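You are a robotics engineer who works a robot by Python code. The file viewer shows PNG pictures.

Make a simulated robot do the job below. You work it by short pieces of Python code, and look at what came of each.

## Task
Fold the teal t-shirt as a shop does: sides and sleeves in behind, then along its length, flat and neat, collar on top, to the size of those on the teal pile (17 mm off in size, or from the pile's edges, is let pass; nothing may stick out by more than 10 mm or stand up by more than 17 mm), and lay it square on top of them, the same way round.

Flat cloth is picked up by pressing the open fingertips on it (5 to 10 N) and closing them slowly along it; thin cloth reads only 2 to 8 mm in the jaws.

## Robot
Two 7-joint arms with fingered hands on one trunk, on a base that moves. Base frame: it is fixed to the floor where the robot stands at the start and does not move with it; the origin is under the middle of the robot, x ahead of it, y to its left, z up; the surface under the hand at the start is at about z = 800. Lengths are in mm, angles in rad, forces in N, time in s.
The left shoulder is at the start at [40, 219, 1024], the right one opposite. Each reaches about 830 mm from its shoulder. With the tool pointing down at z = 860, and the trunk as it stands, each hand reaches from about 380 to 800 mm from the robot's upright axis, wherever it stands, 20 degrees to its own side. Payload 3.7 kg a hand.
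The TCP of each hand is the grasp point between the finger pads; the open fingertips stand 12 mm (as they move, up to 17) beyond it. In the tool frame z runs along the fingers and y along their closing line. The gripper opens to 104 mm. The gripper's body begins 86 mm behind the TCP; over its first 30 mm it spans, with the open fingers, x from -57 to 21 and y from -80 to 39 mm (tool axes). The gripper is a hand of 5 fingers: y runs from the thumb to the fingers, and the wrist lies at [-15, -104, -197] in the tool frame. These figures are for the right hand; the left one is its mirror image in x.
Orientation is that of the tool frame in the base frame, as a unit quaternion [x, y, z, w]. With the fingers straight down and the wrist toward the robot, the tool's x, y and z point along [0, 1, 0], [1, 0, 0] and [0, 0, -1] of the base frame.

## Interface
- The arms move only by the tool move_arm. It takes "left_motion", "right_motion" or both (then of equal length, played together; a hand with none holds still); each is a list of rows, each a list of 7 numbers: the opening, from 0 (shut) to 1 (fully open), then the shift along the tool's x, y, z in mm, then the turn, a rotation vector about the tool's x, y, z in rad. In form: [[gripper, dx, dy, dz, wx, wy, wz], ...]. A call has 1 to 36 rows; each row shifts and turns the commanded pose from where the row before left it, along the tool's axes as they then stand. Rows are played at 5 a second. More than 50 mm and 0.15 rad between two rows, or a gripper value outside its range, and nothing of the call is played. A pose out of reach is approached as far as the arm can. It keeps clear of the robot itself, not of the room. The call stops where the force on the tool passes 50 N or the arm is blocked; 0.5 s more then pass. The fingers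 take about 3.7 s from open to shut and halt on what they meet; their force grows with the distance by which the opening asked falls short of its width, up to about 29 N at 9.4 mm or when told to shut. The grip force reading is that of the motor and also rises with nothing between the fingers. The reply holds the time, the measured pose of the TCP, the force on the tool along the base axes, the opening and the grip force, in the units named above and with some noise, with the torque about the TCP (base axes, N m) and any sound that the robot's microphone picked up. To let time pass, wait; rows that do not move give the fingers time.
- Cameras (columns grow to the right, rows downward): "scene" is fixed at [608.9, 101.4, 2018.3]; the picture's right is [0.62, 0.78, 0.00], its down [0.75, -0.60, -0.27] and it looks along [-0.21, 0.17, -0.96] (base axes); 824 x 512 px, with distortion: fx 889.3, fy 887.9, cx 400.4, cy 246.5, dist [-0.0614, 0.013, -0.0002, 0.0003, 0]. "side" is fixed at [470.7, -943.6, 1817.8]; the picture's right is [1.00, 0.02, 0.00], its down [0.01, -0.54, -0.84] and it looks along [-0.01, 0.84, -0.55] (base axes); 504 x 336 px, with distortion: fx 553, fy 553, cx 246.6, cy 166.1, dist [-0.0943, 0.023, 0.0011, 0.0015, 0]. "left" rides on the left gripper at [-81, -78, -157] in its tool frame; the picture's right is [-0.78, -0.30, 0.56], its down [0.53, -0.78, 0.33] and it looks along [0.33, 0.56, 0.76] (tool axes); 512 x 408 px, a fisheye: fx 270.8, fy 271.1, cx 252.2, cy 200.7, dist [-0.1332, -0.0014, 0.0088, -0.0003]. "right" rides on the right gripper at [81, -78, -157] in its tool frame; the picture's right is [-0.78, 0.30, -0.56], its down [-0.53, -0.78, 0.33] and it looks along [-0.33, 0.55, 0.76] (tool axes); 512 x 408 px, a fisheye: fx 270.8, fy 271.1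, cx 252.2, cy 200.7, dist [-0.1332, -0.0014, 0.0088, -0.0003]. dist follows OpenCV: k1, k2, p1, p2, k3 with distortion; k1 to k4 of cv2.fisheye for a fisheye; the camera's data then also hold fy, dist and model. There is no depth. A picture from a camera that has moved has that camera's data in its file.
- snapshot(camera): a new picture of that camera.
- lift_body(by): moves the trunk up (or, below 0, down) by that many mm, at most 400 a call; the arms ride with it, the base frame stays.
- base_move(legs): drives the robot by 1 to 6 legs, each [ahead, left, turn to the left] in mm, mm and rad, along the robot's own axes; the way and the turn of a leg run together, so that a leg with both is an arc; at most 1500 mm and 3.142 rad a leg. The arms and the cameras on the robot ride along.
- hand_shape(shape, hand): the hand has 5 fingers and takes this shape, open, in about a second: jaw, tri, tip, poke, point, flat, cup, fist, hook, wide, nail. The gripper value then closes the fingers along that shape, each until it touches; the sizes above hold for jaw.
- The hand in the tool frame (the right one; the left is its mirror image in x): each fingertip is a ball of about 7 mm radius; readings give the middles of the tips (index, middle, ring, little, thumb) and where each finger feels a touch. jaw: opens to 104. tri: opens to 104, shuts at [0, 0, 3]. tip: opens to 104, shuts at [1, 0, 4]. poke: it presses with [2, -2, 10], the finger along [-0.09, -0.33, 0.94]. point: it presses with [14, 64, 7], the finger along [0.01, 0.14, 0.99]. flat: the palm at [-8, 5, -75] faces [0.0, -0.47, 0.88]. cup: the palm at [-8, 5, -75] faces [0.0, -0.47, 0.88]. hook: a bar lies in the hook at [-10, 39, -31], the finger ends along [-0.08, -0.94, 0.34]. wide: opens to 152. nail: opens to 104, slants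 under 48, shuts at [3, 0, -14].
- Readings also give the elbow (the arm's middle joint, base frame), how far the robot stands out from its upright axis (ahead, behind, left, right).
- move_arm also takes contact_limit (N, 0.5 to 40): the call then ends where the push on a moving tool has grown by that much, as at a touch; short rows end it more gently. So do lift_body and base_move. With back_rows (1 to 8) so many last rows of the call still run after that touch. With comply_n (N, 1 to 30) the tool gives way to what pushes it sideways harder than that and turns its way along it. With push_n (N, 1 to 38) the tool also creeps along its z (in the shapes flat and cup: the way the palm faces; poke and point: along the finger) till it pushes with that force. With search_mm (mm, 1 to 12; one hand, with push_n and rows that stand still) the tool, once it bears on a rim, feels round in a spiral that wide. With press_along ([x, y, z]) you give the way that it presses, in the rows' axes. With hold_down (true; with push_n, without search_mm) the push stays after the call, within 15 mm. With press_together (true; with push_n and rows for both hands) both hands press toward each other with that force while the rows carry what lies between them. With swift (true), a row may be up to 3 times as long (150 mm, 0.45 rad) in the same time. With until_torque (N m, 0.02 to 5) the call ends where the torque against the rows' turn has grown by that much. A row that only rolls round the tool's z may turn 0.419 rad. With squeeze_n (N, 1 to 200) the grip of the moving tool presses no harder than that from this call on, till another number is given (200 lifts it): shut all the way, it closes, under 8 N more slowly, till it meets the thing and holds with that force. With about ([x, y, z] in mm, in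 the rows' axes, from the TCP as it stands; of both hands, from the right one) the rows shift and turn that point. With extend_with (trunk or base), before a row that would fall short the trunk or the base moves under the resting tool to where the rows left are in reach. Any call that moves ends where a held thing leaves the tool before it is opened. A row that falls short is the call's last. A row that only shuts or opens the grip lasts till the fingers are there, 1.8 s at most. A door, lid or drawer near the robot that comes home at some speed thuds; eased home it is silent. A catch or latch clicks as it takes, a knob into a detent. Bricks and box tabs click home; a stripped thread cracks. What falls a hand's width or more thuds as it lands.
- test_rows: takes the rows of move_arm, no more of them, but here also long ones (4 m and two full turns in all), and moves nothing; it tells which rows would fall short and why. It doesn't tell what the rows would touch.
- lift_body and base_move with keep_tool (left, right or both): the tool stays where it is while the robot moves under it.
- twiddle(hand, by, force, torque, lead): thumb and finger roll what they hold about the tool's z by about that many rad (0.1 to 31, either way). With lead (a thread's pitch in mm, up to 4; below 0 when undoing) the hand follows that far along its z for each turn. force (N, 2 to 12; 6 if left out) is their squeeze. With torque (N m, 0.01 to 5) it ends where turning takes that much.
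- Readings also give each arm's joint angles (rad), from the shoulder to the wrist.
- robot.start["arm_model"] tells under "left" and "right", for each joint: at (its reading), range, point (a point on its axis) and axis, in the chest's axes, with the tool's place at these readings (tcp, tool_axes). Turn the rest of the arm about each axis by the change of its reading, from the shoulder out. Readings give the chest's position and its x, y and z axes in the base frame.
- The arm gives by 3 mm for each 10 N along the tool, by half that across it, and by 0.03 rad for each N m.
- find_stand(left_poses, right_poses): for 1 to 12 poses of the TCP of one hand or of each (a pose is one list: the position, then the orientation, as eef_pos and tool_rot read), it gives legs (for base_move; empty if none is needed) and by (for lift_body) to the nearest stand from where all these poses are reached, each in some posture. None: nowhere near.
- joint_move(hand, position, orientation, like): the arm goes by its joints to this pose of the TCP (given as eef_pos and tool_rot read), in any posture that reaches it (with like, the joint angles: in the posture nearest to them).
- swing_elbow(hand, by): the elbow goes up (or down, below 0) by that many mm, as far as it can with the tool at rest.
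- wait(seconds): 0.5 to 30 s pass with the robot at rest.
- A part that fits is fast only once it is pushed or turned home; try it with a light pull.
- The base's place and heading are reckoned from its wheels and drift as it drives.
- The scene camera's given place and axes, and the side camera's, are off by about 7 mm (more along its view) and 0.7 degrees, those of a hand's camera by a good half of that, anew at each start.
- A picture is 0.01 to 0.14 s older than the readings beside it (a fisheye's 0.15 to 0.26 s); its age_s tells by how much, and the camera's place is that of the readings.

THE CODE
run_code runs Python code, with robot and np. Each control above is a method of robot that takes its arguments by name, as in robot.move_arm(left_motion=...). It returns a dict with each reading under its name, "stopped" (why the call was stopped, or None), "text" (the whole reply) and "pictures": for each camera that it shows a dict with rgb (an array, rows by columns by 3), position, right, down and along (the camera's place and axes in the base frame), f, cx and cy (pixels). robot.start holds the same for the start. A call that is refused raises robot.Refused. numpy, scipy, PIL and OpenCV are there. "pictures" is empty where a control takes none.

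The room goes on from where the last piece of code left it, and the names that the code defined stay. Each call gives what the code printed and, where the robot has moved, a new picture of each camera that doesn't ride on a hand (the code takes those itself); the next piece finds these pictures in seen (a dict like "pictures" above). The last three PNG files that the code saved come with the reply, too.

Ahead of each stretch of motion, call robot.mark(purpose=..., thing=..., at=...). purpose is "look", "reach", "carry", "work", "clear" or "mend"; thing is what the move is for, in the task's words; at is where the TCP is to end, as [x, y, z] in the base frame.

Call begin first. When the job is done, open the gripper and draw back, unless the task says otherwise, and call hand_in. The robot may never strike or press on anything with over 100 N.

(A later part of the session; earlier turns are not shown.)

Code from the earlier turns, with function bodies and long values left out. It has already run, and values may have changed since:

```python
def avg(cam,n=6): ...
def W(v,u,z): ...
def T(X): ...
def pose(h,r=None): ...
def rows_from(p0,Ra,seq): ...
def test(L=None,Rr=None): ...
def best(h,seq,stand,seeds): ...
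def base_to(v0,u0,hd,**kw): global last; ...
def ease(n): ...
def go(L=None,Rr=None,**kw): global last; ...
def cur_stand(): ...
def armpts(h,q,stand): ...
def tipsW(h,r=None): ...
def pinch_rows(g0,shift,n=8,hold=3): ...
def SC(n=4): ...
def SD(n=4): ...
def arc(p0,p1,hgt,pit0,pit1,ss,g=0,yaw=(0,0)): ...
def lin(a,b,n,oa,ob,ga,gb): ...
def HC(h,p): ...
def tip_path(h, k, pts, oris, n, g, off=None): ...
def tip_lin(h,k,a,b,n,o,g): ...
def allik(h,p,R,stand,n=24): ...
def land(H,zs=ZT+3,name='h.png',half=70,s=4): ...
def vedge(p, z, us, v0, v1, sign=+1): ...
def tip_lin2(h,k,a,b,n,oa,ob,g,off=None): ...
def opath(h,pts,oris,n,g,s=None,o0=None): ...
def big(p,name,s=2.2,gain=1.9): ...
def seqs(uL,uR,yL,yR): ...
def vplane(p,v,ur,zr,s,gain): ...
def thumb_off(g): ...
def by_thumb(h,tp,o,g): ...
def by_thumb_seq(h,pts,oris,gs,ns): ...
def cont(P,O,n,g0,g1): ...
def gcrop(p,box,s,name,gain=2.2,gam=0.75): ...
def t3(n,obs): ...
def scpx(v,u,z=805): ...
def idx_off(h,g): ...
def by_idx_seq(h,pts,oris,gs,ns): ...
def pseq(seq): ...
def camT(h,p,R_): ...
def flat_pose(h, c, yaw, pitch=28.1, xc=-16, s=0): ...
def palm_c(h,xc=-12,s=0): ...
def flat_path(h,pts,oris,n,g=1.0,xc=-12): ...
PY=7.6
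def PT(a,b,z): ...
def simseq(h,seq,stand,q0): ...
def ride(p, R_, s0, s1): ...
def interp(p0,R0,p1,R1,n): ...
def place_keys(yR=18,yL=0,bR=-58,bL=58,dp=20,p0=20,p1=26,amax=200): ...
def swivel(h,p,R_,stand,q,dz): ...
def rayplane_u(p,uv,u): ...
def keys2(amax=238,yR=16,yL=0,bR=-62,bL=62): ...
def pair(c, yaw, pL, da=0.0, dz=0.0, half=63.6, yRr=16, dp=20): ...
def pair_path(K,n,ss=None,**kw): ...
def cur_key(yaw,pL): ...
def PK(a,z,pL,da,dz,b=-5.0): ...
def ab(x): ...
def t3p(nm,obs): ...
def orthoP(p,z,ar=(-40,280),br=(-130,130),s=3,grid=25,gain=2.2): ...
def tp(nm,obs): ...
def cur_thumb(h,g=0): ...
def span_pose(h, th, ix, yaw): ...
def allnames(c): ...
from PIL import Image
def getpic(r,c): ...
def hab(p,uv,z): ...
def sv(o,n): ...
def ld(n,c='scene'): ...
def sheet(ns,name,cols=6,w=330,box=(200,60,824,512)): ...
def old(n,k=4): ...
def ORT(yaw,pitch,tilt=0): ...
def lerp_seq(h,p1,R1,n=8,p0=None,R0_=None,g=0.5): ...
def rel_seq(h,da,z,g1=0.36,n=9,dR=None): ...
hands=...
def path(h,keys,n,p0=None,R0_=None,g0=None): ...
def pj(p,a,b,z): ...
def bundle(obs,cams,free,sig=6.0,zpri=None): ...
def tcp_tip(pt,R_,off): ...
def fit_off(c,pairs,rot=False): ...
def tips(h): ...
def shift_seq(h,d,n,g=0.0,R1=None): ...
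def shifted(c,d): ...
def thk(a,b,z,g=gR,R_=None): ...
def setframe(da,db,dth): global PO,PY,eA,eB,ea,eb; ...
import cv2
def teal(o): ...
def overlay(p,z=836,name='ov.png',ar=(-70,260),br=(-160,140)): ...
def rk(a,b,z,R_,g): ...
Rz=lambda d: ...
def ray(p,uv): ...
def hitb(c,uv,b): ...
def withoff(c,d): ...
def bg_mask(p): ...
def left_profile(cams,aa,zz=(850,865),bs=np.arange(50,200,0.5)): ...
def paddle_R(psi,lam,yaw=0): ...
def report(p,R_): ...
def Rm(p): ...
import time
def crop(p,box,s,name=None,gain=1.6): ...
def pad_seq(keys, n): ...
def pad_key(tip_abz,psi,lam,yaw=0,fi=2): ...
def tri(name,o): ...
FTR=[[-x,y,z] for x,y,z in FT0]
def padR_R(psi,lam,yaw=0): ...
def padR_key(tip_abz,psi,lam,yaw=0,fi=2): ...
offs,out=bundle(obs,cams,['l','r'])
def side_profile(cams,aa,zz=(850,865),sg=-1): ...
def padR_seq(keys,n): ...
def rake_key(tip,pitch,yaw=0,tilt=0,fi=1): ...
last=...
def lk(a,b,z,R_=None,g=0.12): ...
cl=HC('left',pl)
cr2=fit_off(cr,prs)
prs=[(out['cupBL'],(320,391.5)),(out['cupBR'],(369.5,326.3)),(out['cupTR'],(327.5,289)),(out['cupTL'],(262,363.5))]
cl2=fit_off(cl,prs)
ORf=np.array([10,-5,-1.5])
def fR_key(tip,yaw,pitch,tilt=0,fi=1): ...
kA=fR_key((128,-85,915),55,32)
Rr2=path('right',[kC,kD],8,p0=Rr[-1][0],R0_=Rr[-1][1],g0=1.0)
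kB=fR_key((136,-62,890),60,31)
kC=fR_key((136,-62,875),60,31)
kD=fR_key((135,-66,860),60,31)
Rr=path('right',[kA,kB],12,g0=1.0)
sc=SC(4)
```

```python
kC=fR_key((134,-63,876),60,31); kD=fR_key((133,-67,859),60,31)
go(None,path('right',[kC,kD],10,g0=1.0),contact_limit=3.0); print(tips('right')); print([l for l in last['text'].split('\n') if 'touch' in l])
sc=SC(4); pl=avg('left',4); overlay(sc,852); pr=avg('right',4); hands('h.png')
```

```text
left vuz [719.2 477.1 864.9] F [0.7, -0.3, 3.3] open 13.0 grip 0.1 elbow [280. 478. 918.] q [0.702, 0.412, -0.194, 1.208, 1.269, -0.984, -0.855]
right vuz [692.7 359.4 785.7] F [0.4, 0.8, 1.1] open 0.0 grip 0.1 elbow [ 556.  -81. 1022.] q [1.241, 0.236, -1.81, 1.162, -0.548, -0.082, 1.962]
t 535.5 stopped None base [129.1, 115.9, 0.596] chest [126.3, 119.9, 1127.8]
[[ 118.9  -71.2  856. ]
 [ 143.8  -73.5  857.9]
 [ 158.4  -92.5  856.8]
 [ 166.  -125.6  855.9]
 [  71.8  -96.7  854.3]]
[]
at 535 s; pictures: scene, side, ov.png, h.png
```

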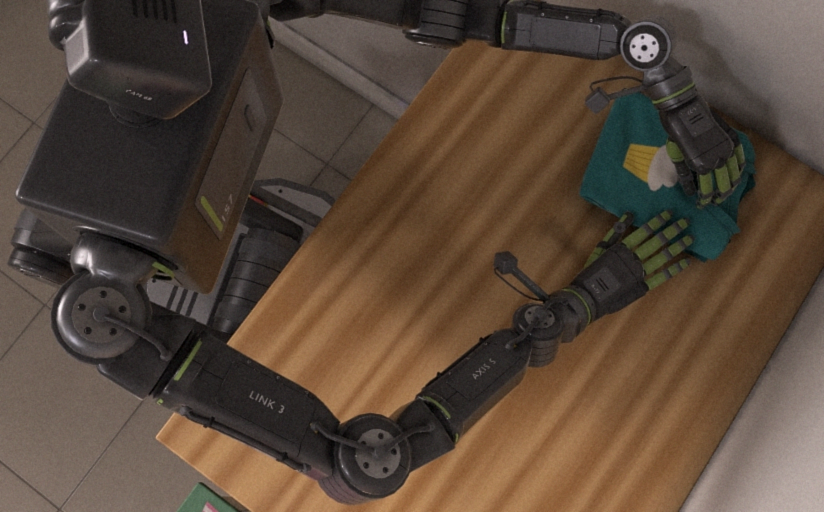

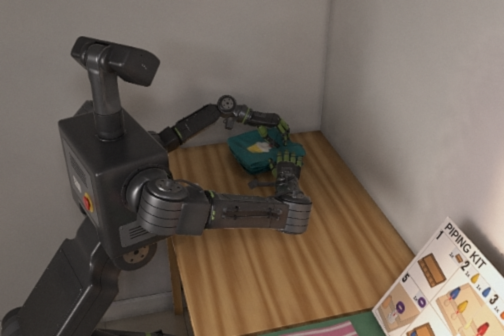

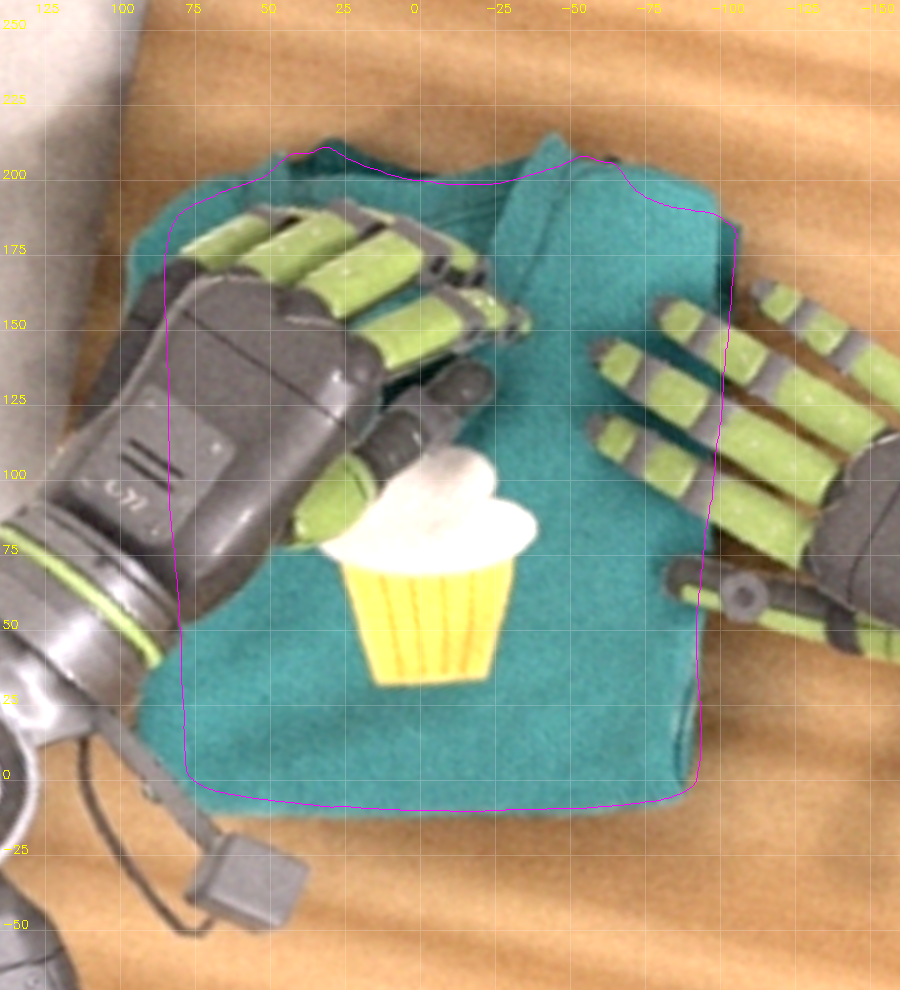

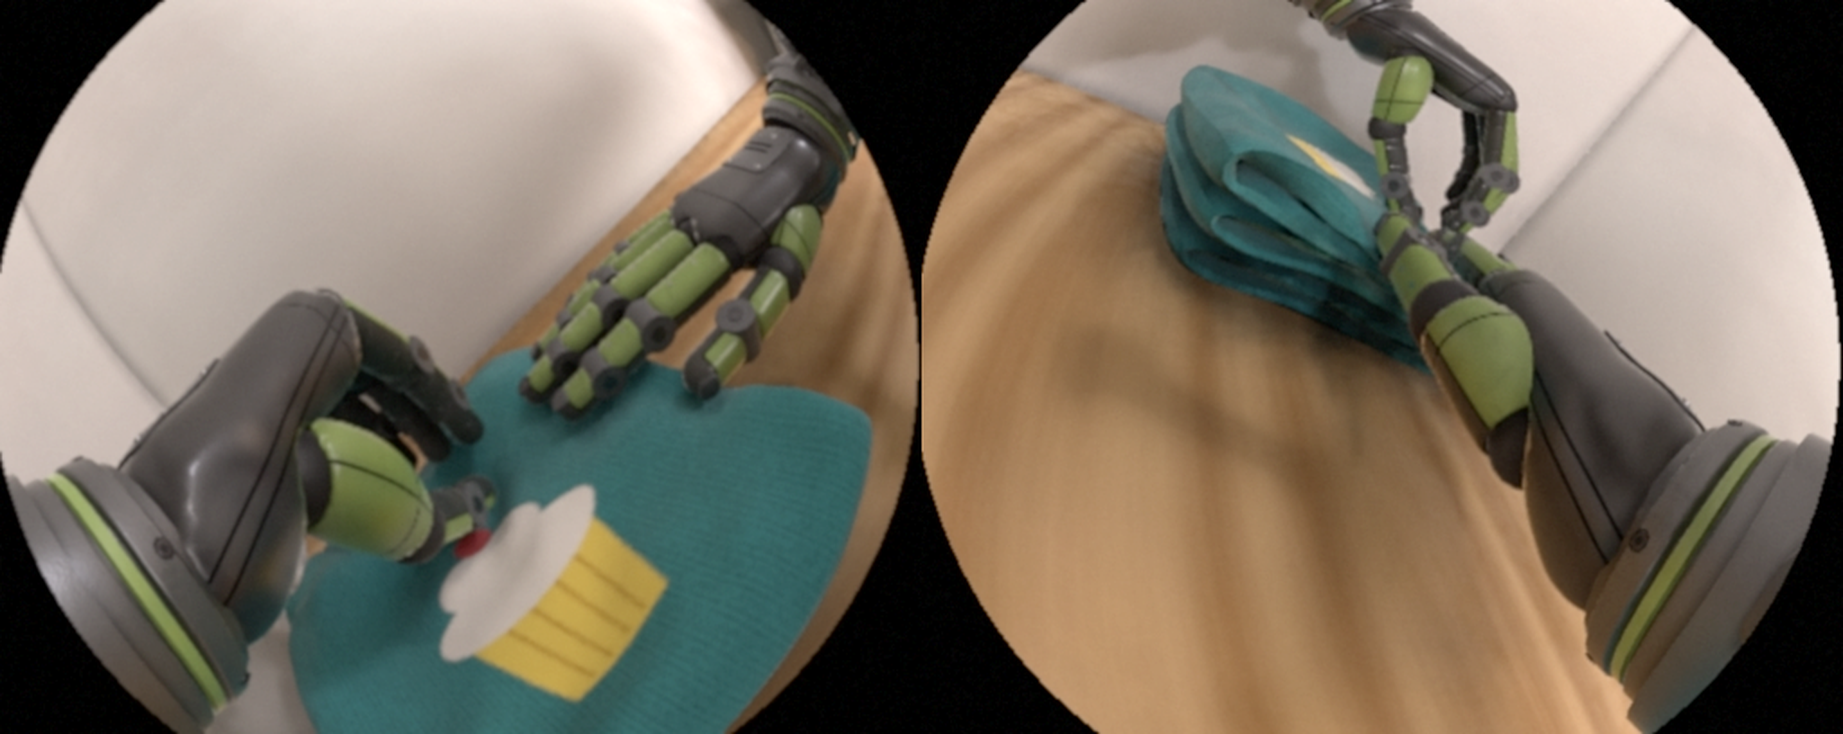

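```python
import os,glob
ims=[]
for n in ('S1','S2','S3','p2','sc0','sc5'):
    im=np.asarray(globals()[n]['rgb']).astype(float); im=(np.clip(im/255*1.8,0,1)**0.85*255).astype(np.uint8)[60:512,300:824].copy(); cv2.putText(im,n,(5,20),0,0.7,(255,0,0),2); ims.append(im)
Image.fromarray(np.vstack([np.hstack(ims[:3]),np.hstack(ims[3:])])).save('c1.png')
fs=sorted(glob.glob('*.png'),key=os.path.getmtime); print([(f,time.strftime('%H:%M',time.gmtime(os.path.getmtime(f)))) for f in fs]); print(os.getcwd())
```

```text
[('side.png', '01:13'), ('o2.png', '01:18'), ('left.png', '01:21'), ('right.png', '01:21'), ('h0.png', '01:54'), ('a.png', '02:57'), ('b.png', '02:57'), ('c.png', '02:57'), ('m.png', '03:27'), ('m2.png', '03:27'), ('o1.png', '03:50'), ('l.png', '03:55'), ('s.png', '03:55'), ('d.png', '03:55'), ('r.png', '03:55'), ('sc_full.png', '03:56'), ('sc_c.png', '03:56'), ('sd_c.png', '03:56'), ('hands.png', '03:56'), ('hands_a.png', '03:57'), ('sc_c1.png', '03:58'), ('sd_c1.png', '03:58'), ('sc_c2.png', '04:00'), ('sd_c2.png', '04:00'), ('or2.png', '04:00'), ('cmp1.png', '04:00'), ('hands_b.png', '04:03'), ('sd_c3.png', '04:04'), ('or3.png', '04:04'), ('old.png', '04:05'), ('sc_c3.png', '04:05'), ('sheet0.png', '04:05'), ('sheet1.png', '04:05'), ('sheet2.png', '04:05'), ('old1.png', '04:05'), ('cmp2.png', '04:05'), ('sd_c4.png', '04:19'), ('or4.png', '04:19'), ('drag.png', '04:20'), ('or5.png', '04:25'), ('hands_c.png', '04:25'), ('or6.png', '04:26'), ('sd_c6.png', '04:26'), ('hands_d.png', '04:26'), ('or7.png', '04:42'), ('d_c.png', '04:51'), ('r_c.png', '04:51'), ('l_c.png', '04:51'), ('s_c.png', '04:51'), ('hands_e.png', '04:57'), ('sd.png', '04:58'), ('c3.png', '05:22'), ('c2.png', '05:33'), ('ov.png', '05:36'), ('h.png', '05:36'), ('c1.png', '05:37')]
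/workdir/runs/start0
at 535 s; pictures: c1.png
```

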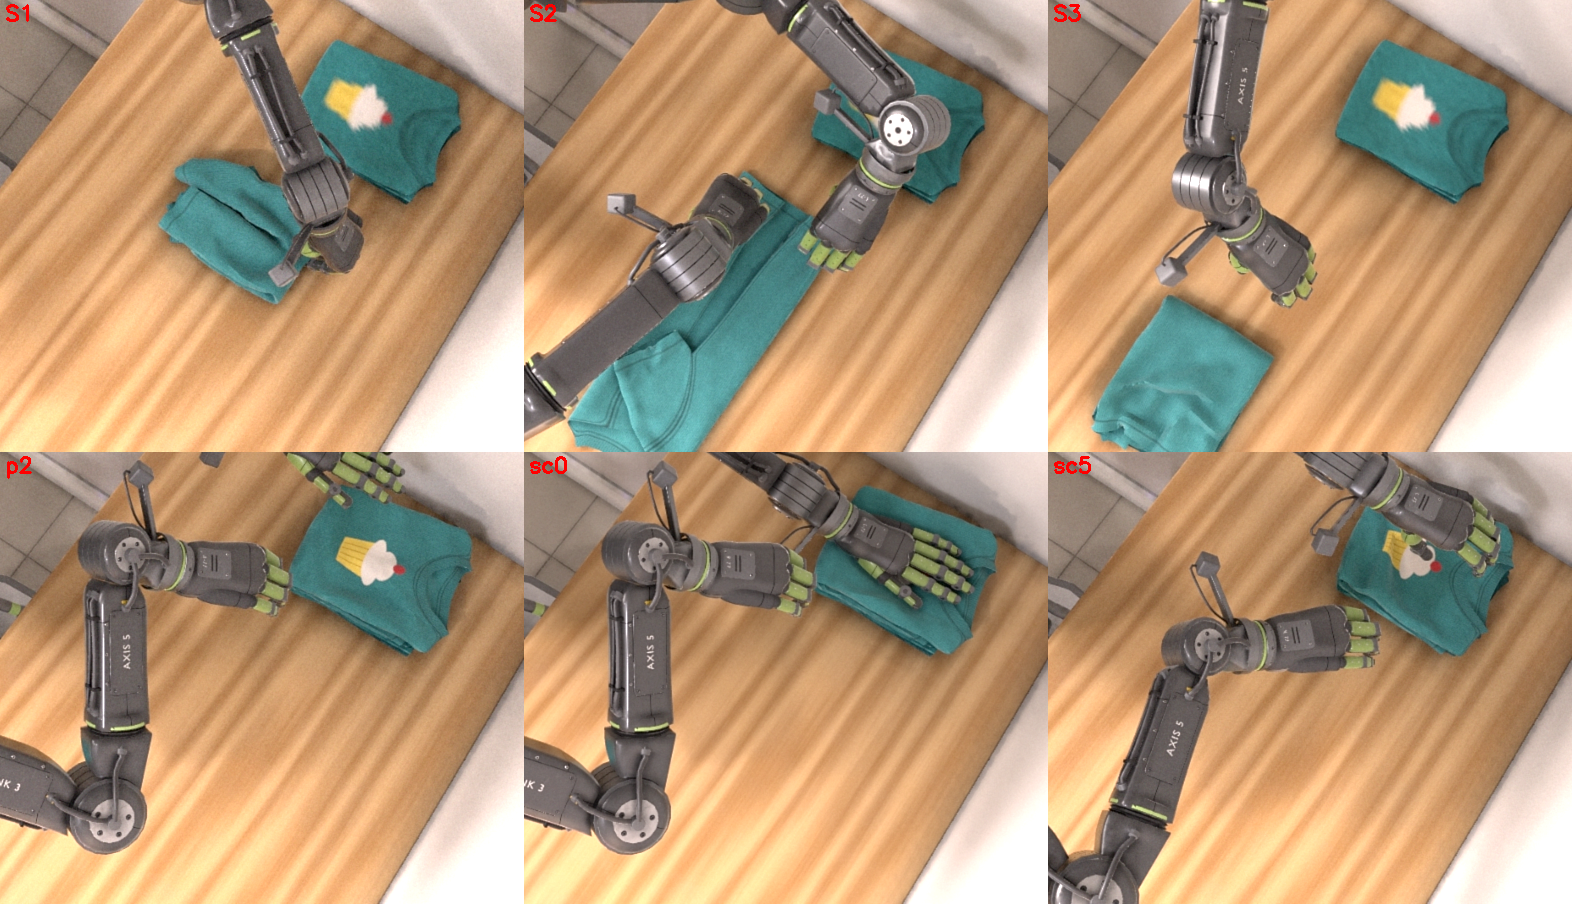

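View /workdir/runs/start0/old1.png

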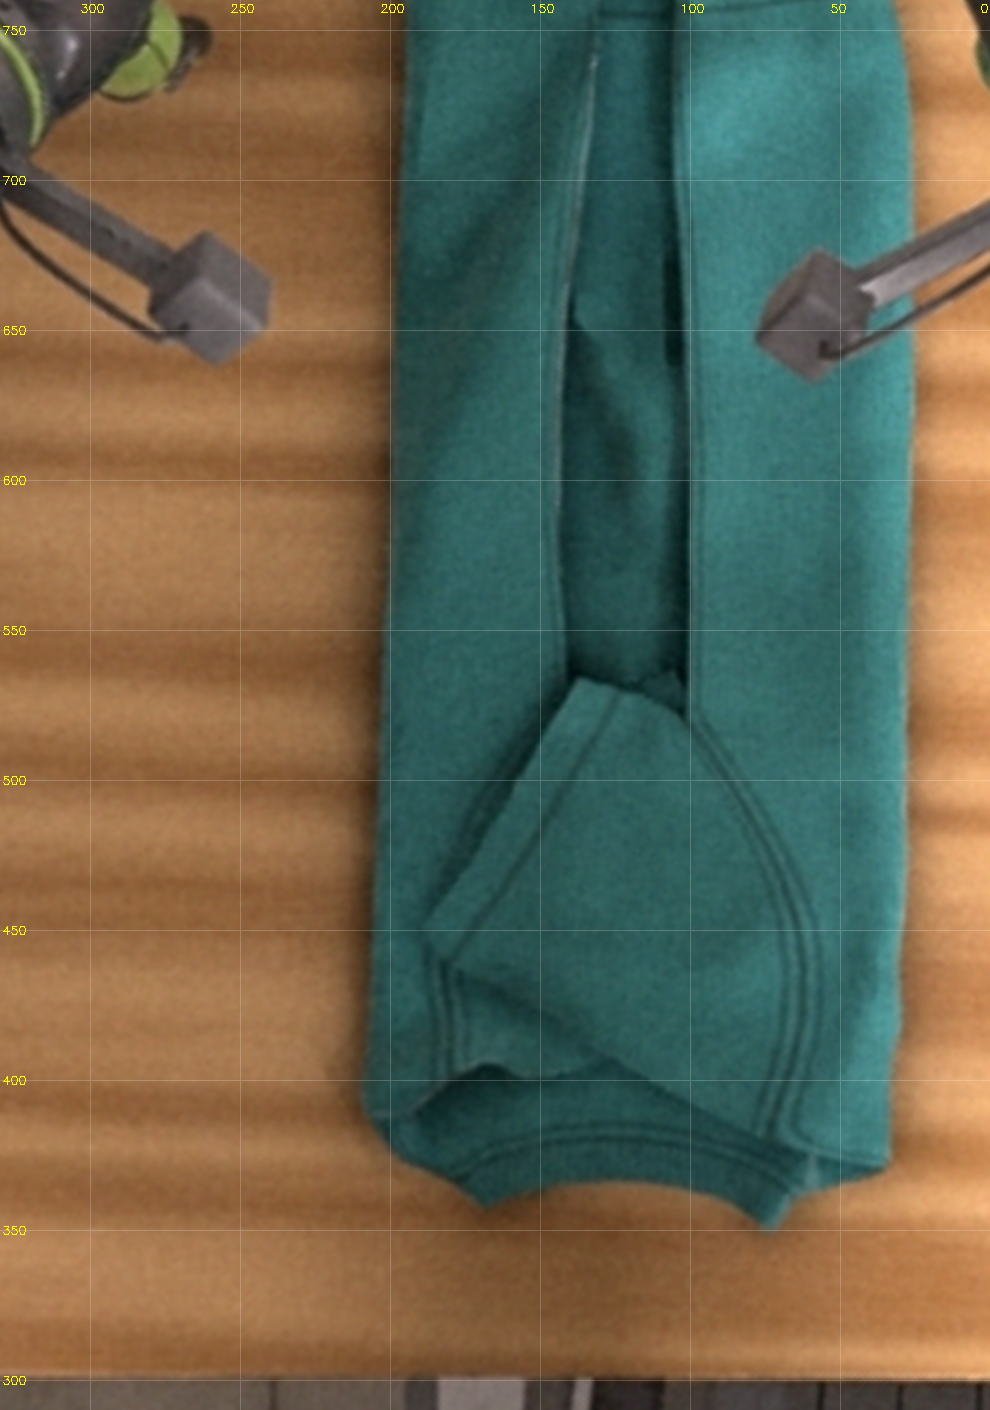

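View /workdir/runs/start0/sheet1.png

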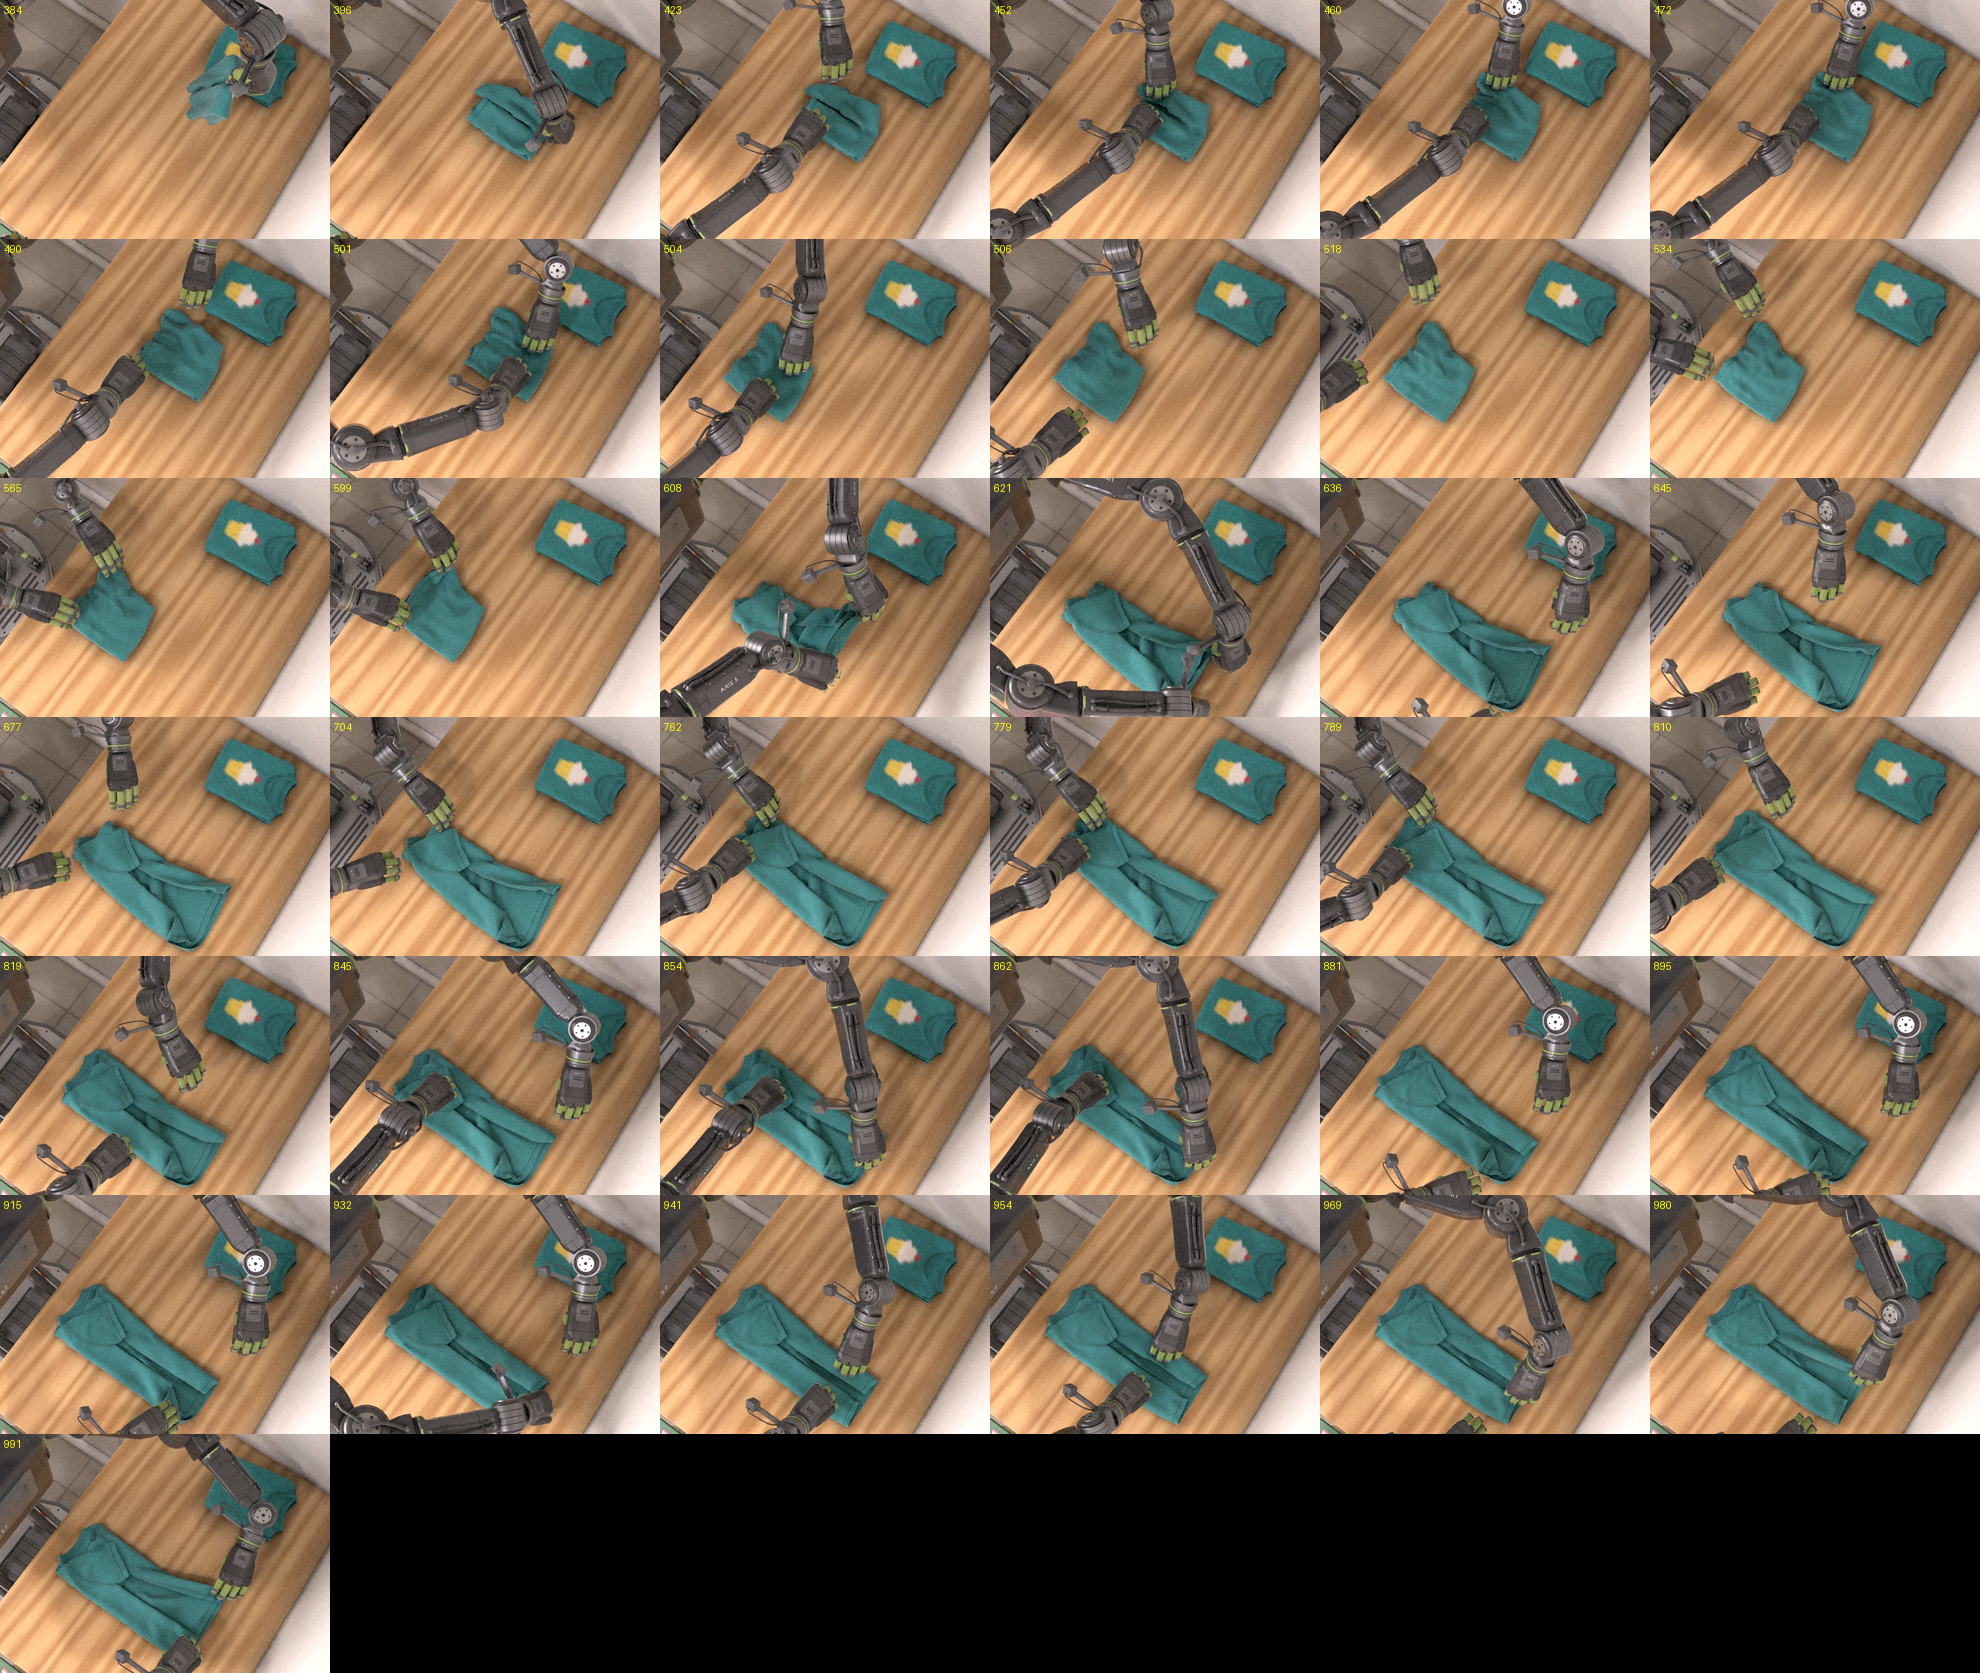

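```python
kE=fR_key((133,-62,864),60,31); kF=fR_key((132,-58,874),60,31); kG=fR_key((125,-70,900),58,33); kH=fR_key((85,-150,925),50,40)
Rr=path('right',[kE,kF,kG,kH],16,g0=1.0)
for p_,R_,g in Rr[::2]: print([tuple(int(x) for x in np.round(ab(T(p_+R_.apply(t)))-ORf)) for t in FTR])
Rr=path('right',[kE,kF],5,g0=1.0); Rr+=path('right',[kG,kH],11,p0=Rr[-1][0],R0_=Rr[-1][1],g0=1.0)
r=robot.test_rows(right_motion=rows_from(*pose('right'),Rr)); print(r['text'])
if 'every row is in reach' in r['text']:
    robot.mark(purpose='clear',thing='right edge of the teal t-shirt',at=[float(x) for x in Rr[-1][0]])
    go(None,Rr)
    sc=SC(6); pl=avg('left',6); overlay(sc,852); pr=avg('right',8); hands('h.png')
    cl=HC('left',pl); cl2=withoff(cl,np.array(cl2['position'])-np.array(cl['position']))
    gcrop(cl,(230,170,500,400),4,'c1.png',2.6)
```

```text
[(109, -64, 861), (133, -64, 862), (148, -84, 860), (154, -117, 860), (60, -88, 860)]
[(108, -58, 873), (132, -58, 874), (147, -78, 871), (153, -112, 872), (59, -82, 872)]
[(104, -64, 891), (128, -64, 892), (143, -84, 889), (148, -118, 889), (55, -86, 889)]
[(98, -74, 902), (122, -75, 904), (137, -96, 901), (141, -130, 900), (49, -96, 900)]
[(91, -88, 910), (115, -90, 912), (129, -111, 909), (132, -145, 907), (40, -108, 906)]
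[(82, -105, 916), (106, -108, 918), (119, -129, 915), (121, -164, 912), (31, -123, 910)]
[(73, -123, 920), (97, -126, 922), (109, -148, 919), (110, -182, 915), (22, -139, 913)]
[(65, -139, 922), (88, -143, 924), (101, -165, 921), (101, -199, 917), (13, -154, 914)]
every row is in reach
right fingertips at the last pose, as now bent (base frame): [[548.0, 520.0, 921.0], [572.0, 525.0, 925.0], [592.0, 511.0, 923.0], [608.0, 483.0, 918.0], [510.0, 481.0, 913.0]]
left vuz [719.3 476.8 864.9] F [0.6, -0.1, 3.4] open 12.5 grip 0.1 elbow [280. 478. 917.] q [0.705, 0.412, -0.194, 1.21, 1.267, -0.986, -0.852]
right vuz [654.1 286.9 841.1] F [0.4, 0.8, -0.1] open 0.0 grip 0.1 elbow [ 564. -165. 1057.] q [1.351, 0.508, -1.95, 1.735, -0.548, -0.578, 2.012]
t 539.2 stopped None base [129.1, 115.9, 0.596] chest [126.6, 119.2, 1125.8]
at 539 s; pictures: scene, side, ov.png, h.png, c1.png
```

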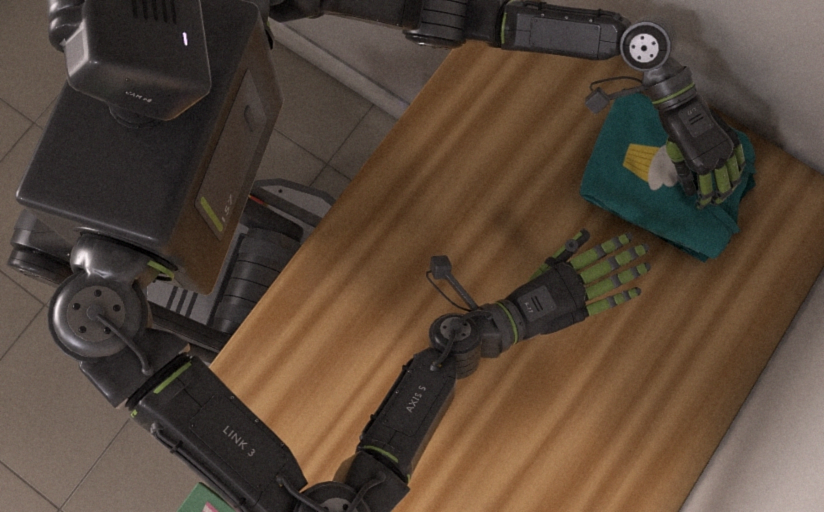

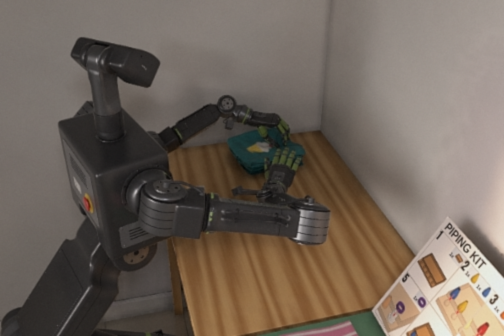

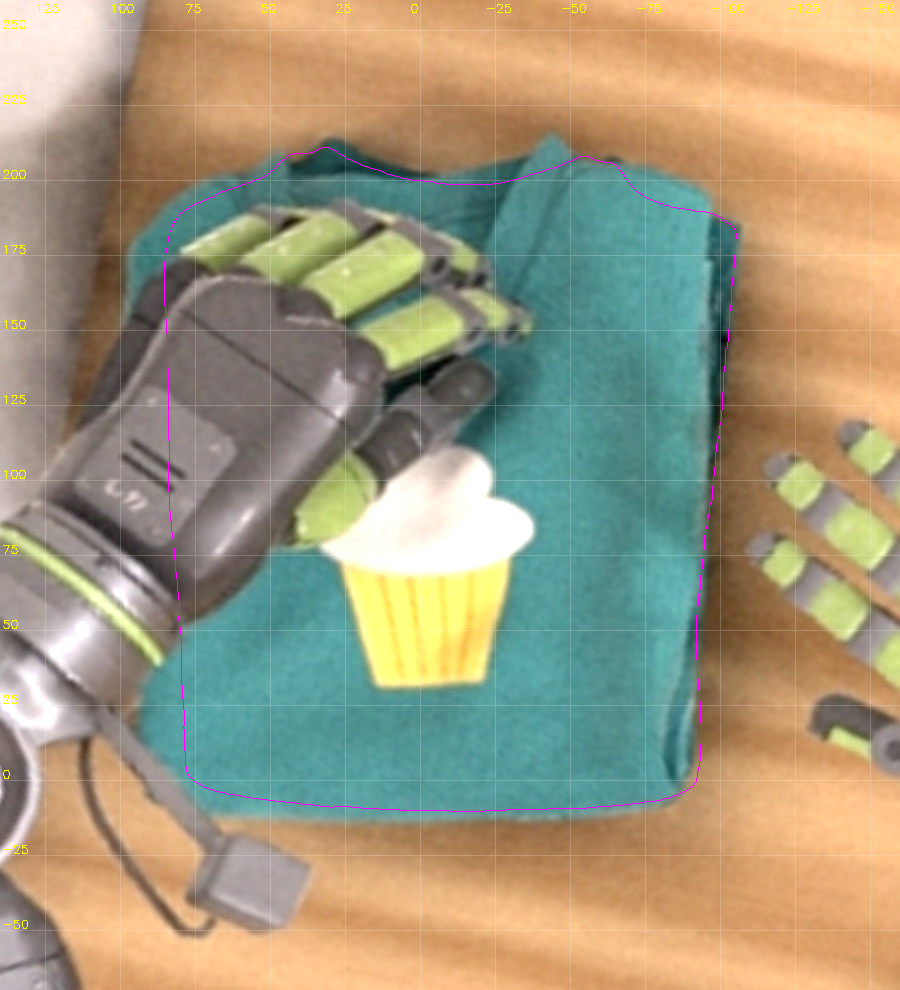

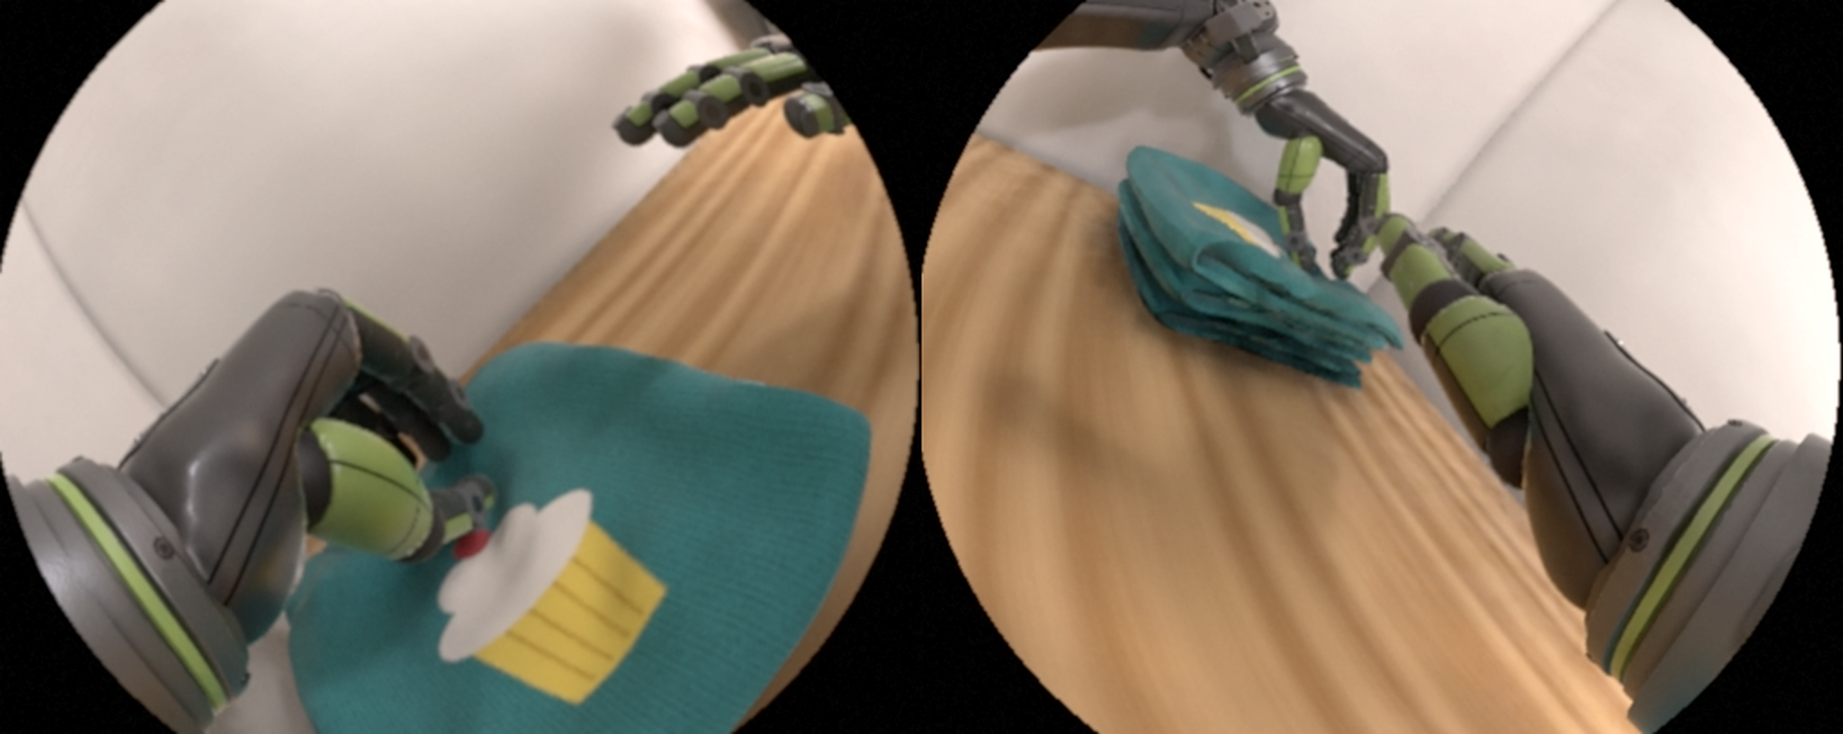

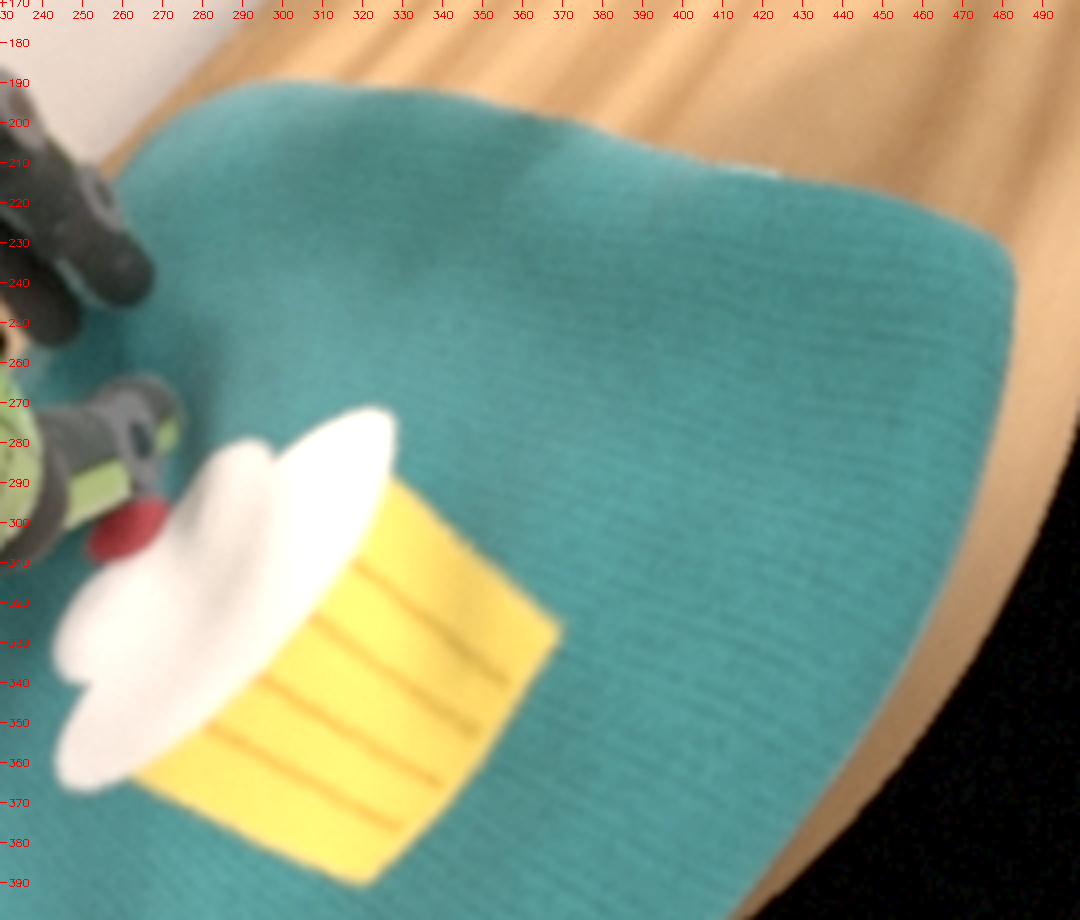

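```python
L=path('left',[lk(131,-21,880),lk(105,25,925,ORT(PY-20,25,0))],10,g0=0.12)
p_,R_=L[-1][:2]; print('wrist',T(p_+R_.apply([15,-104,-197])),ab(T(p_+R_.apply([-81,-78,-157]))))
r=robot.test_rows(left_motion=rows_from(*pose('left'),L)); print(r['text'])
if 'every row is in reach' in r['text']:
    robot.mark(purpose='clear',thing='teal t-shirt',at=[float(x) for x in L[-1][0]])
    go(L,None)
    sc=SC(8); pl=avg('left',8); overlay(sc,852); pr=avg('right',10); hands('h.png')
    gcrop(HC('right',pr),(100,70,280,225),6,'c1.png',2.6)
```

```text
wrist [ 514.31263733  563.45884109 1067.87418834] [ -37.3   -7.8 1042.6]
every row is in reach
left fingertips at the last pose, as now bent (base frame): [[527.0, 689.0, 933.0], [525.0, 705.0, 933.0], [522.0, 721.0, 938.0], [517.0, 737.0, 949.0], [502.0, 691.0, 923.0]]
left vuz [687.7 520.7 931.5] F [0.4, 0.0, -0.3] open 12.1 grip 0.0 elbow [259. 509. 930.] q [0.705, 0.536, -0.187, 1.503, 0.956, -1.08, -0.318]
right vuz [654.  287.5 841.4] F [0.3, 0.5, -0.3] open 0.0 grip 0.0 elbow [ 564. -165. 1057.] q [1.351, 0.508, -1.95, 1.735, -0.546, -0.578, 2.012]
t 541.8 stopped None base [129.1, 115.9, 0.596] chest [126.6, 120.0, 1125.9]
at 542 s; pictures: scene, side, ov.png, h.png, c1.png
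```

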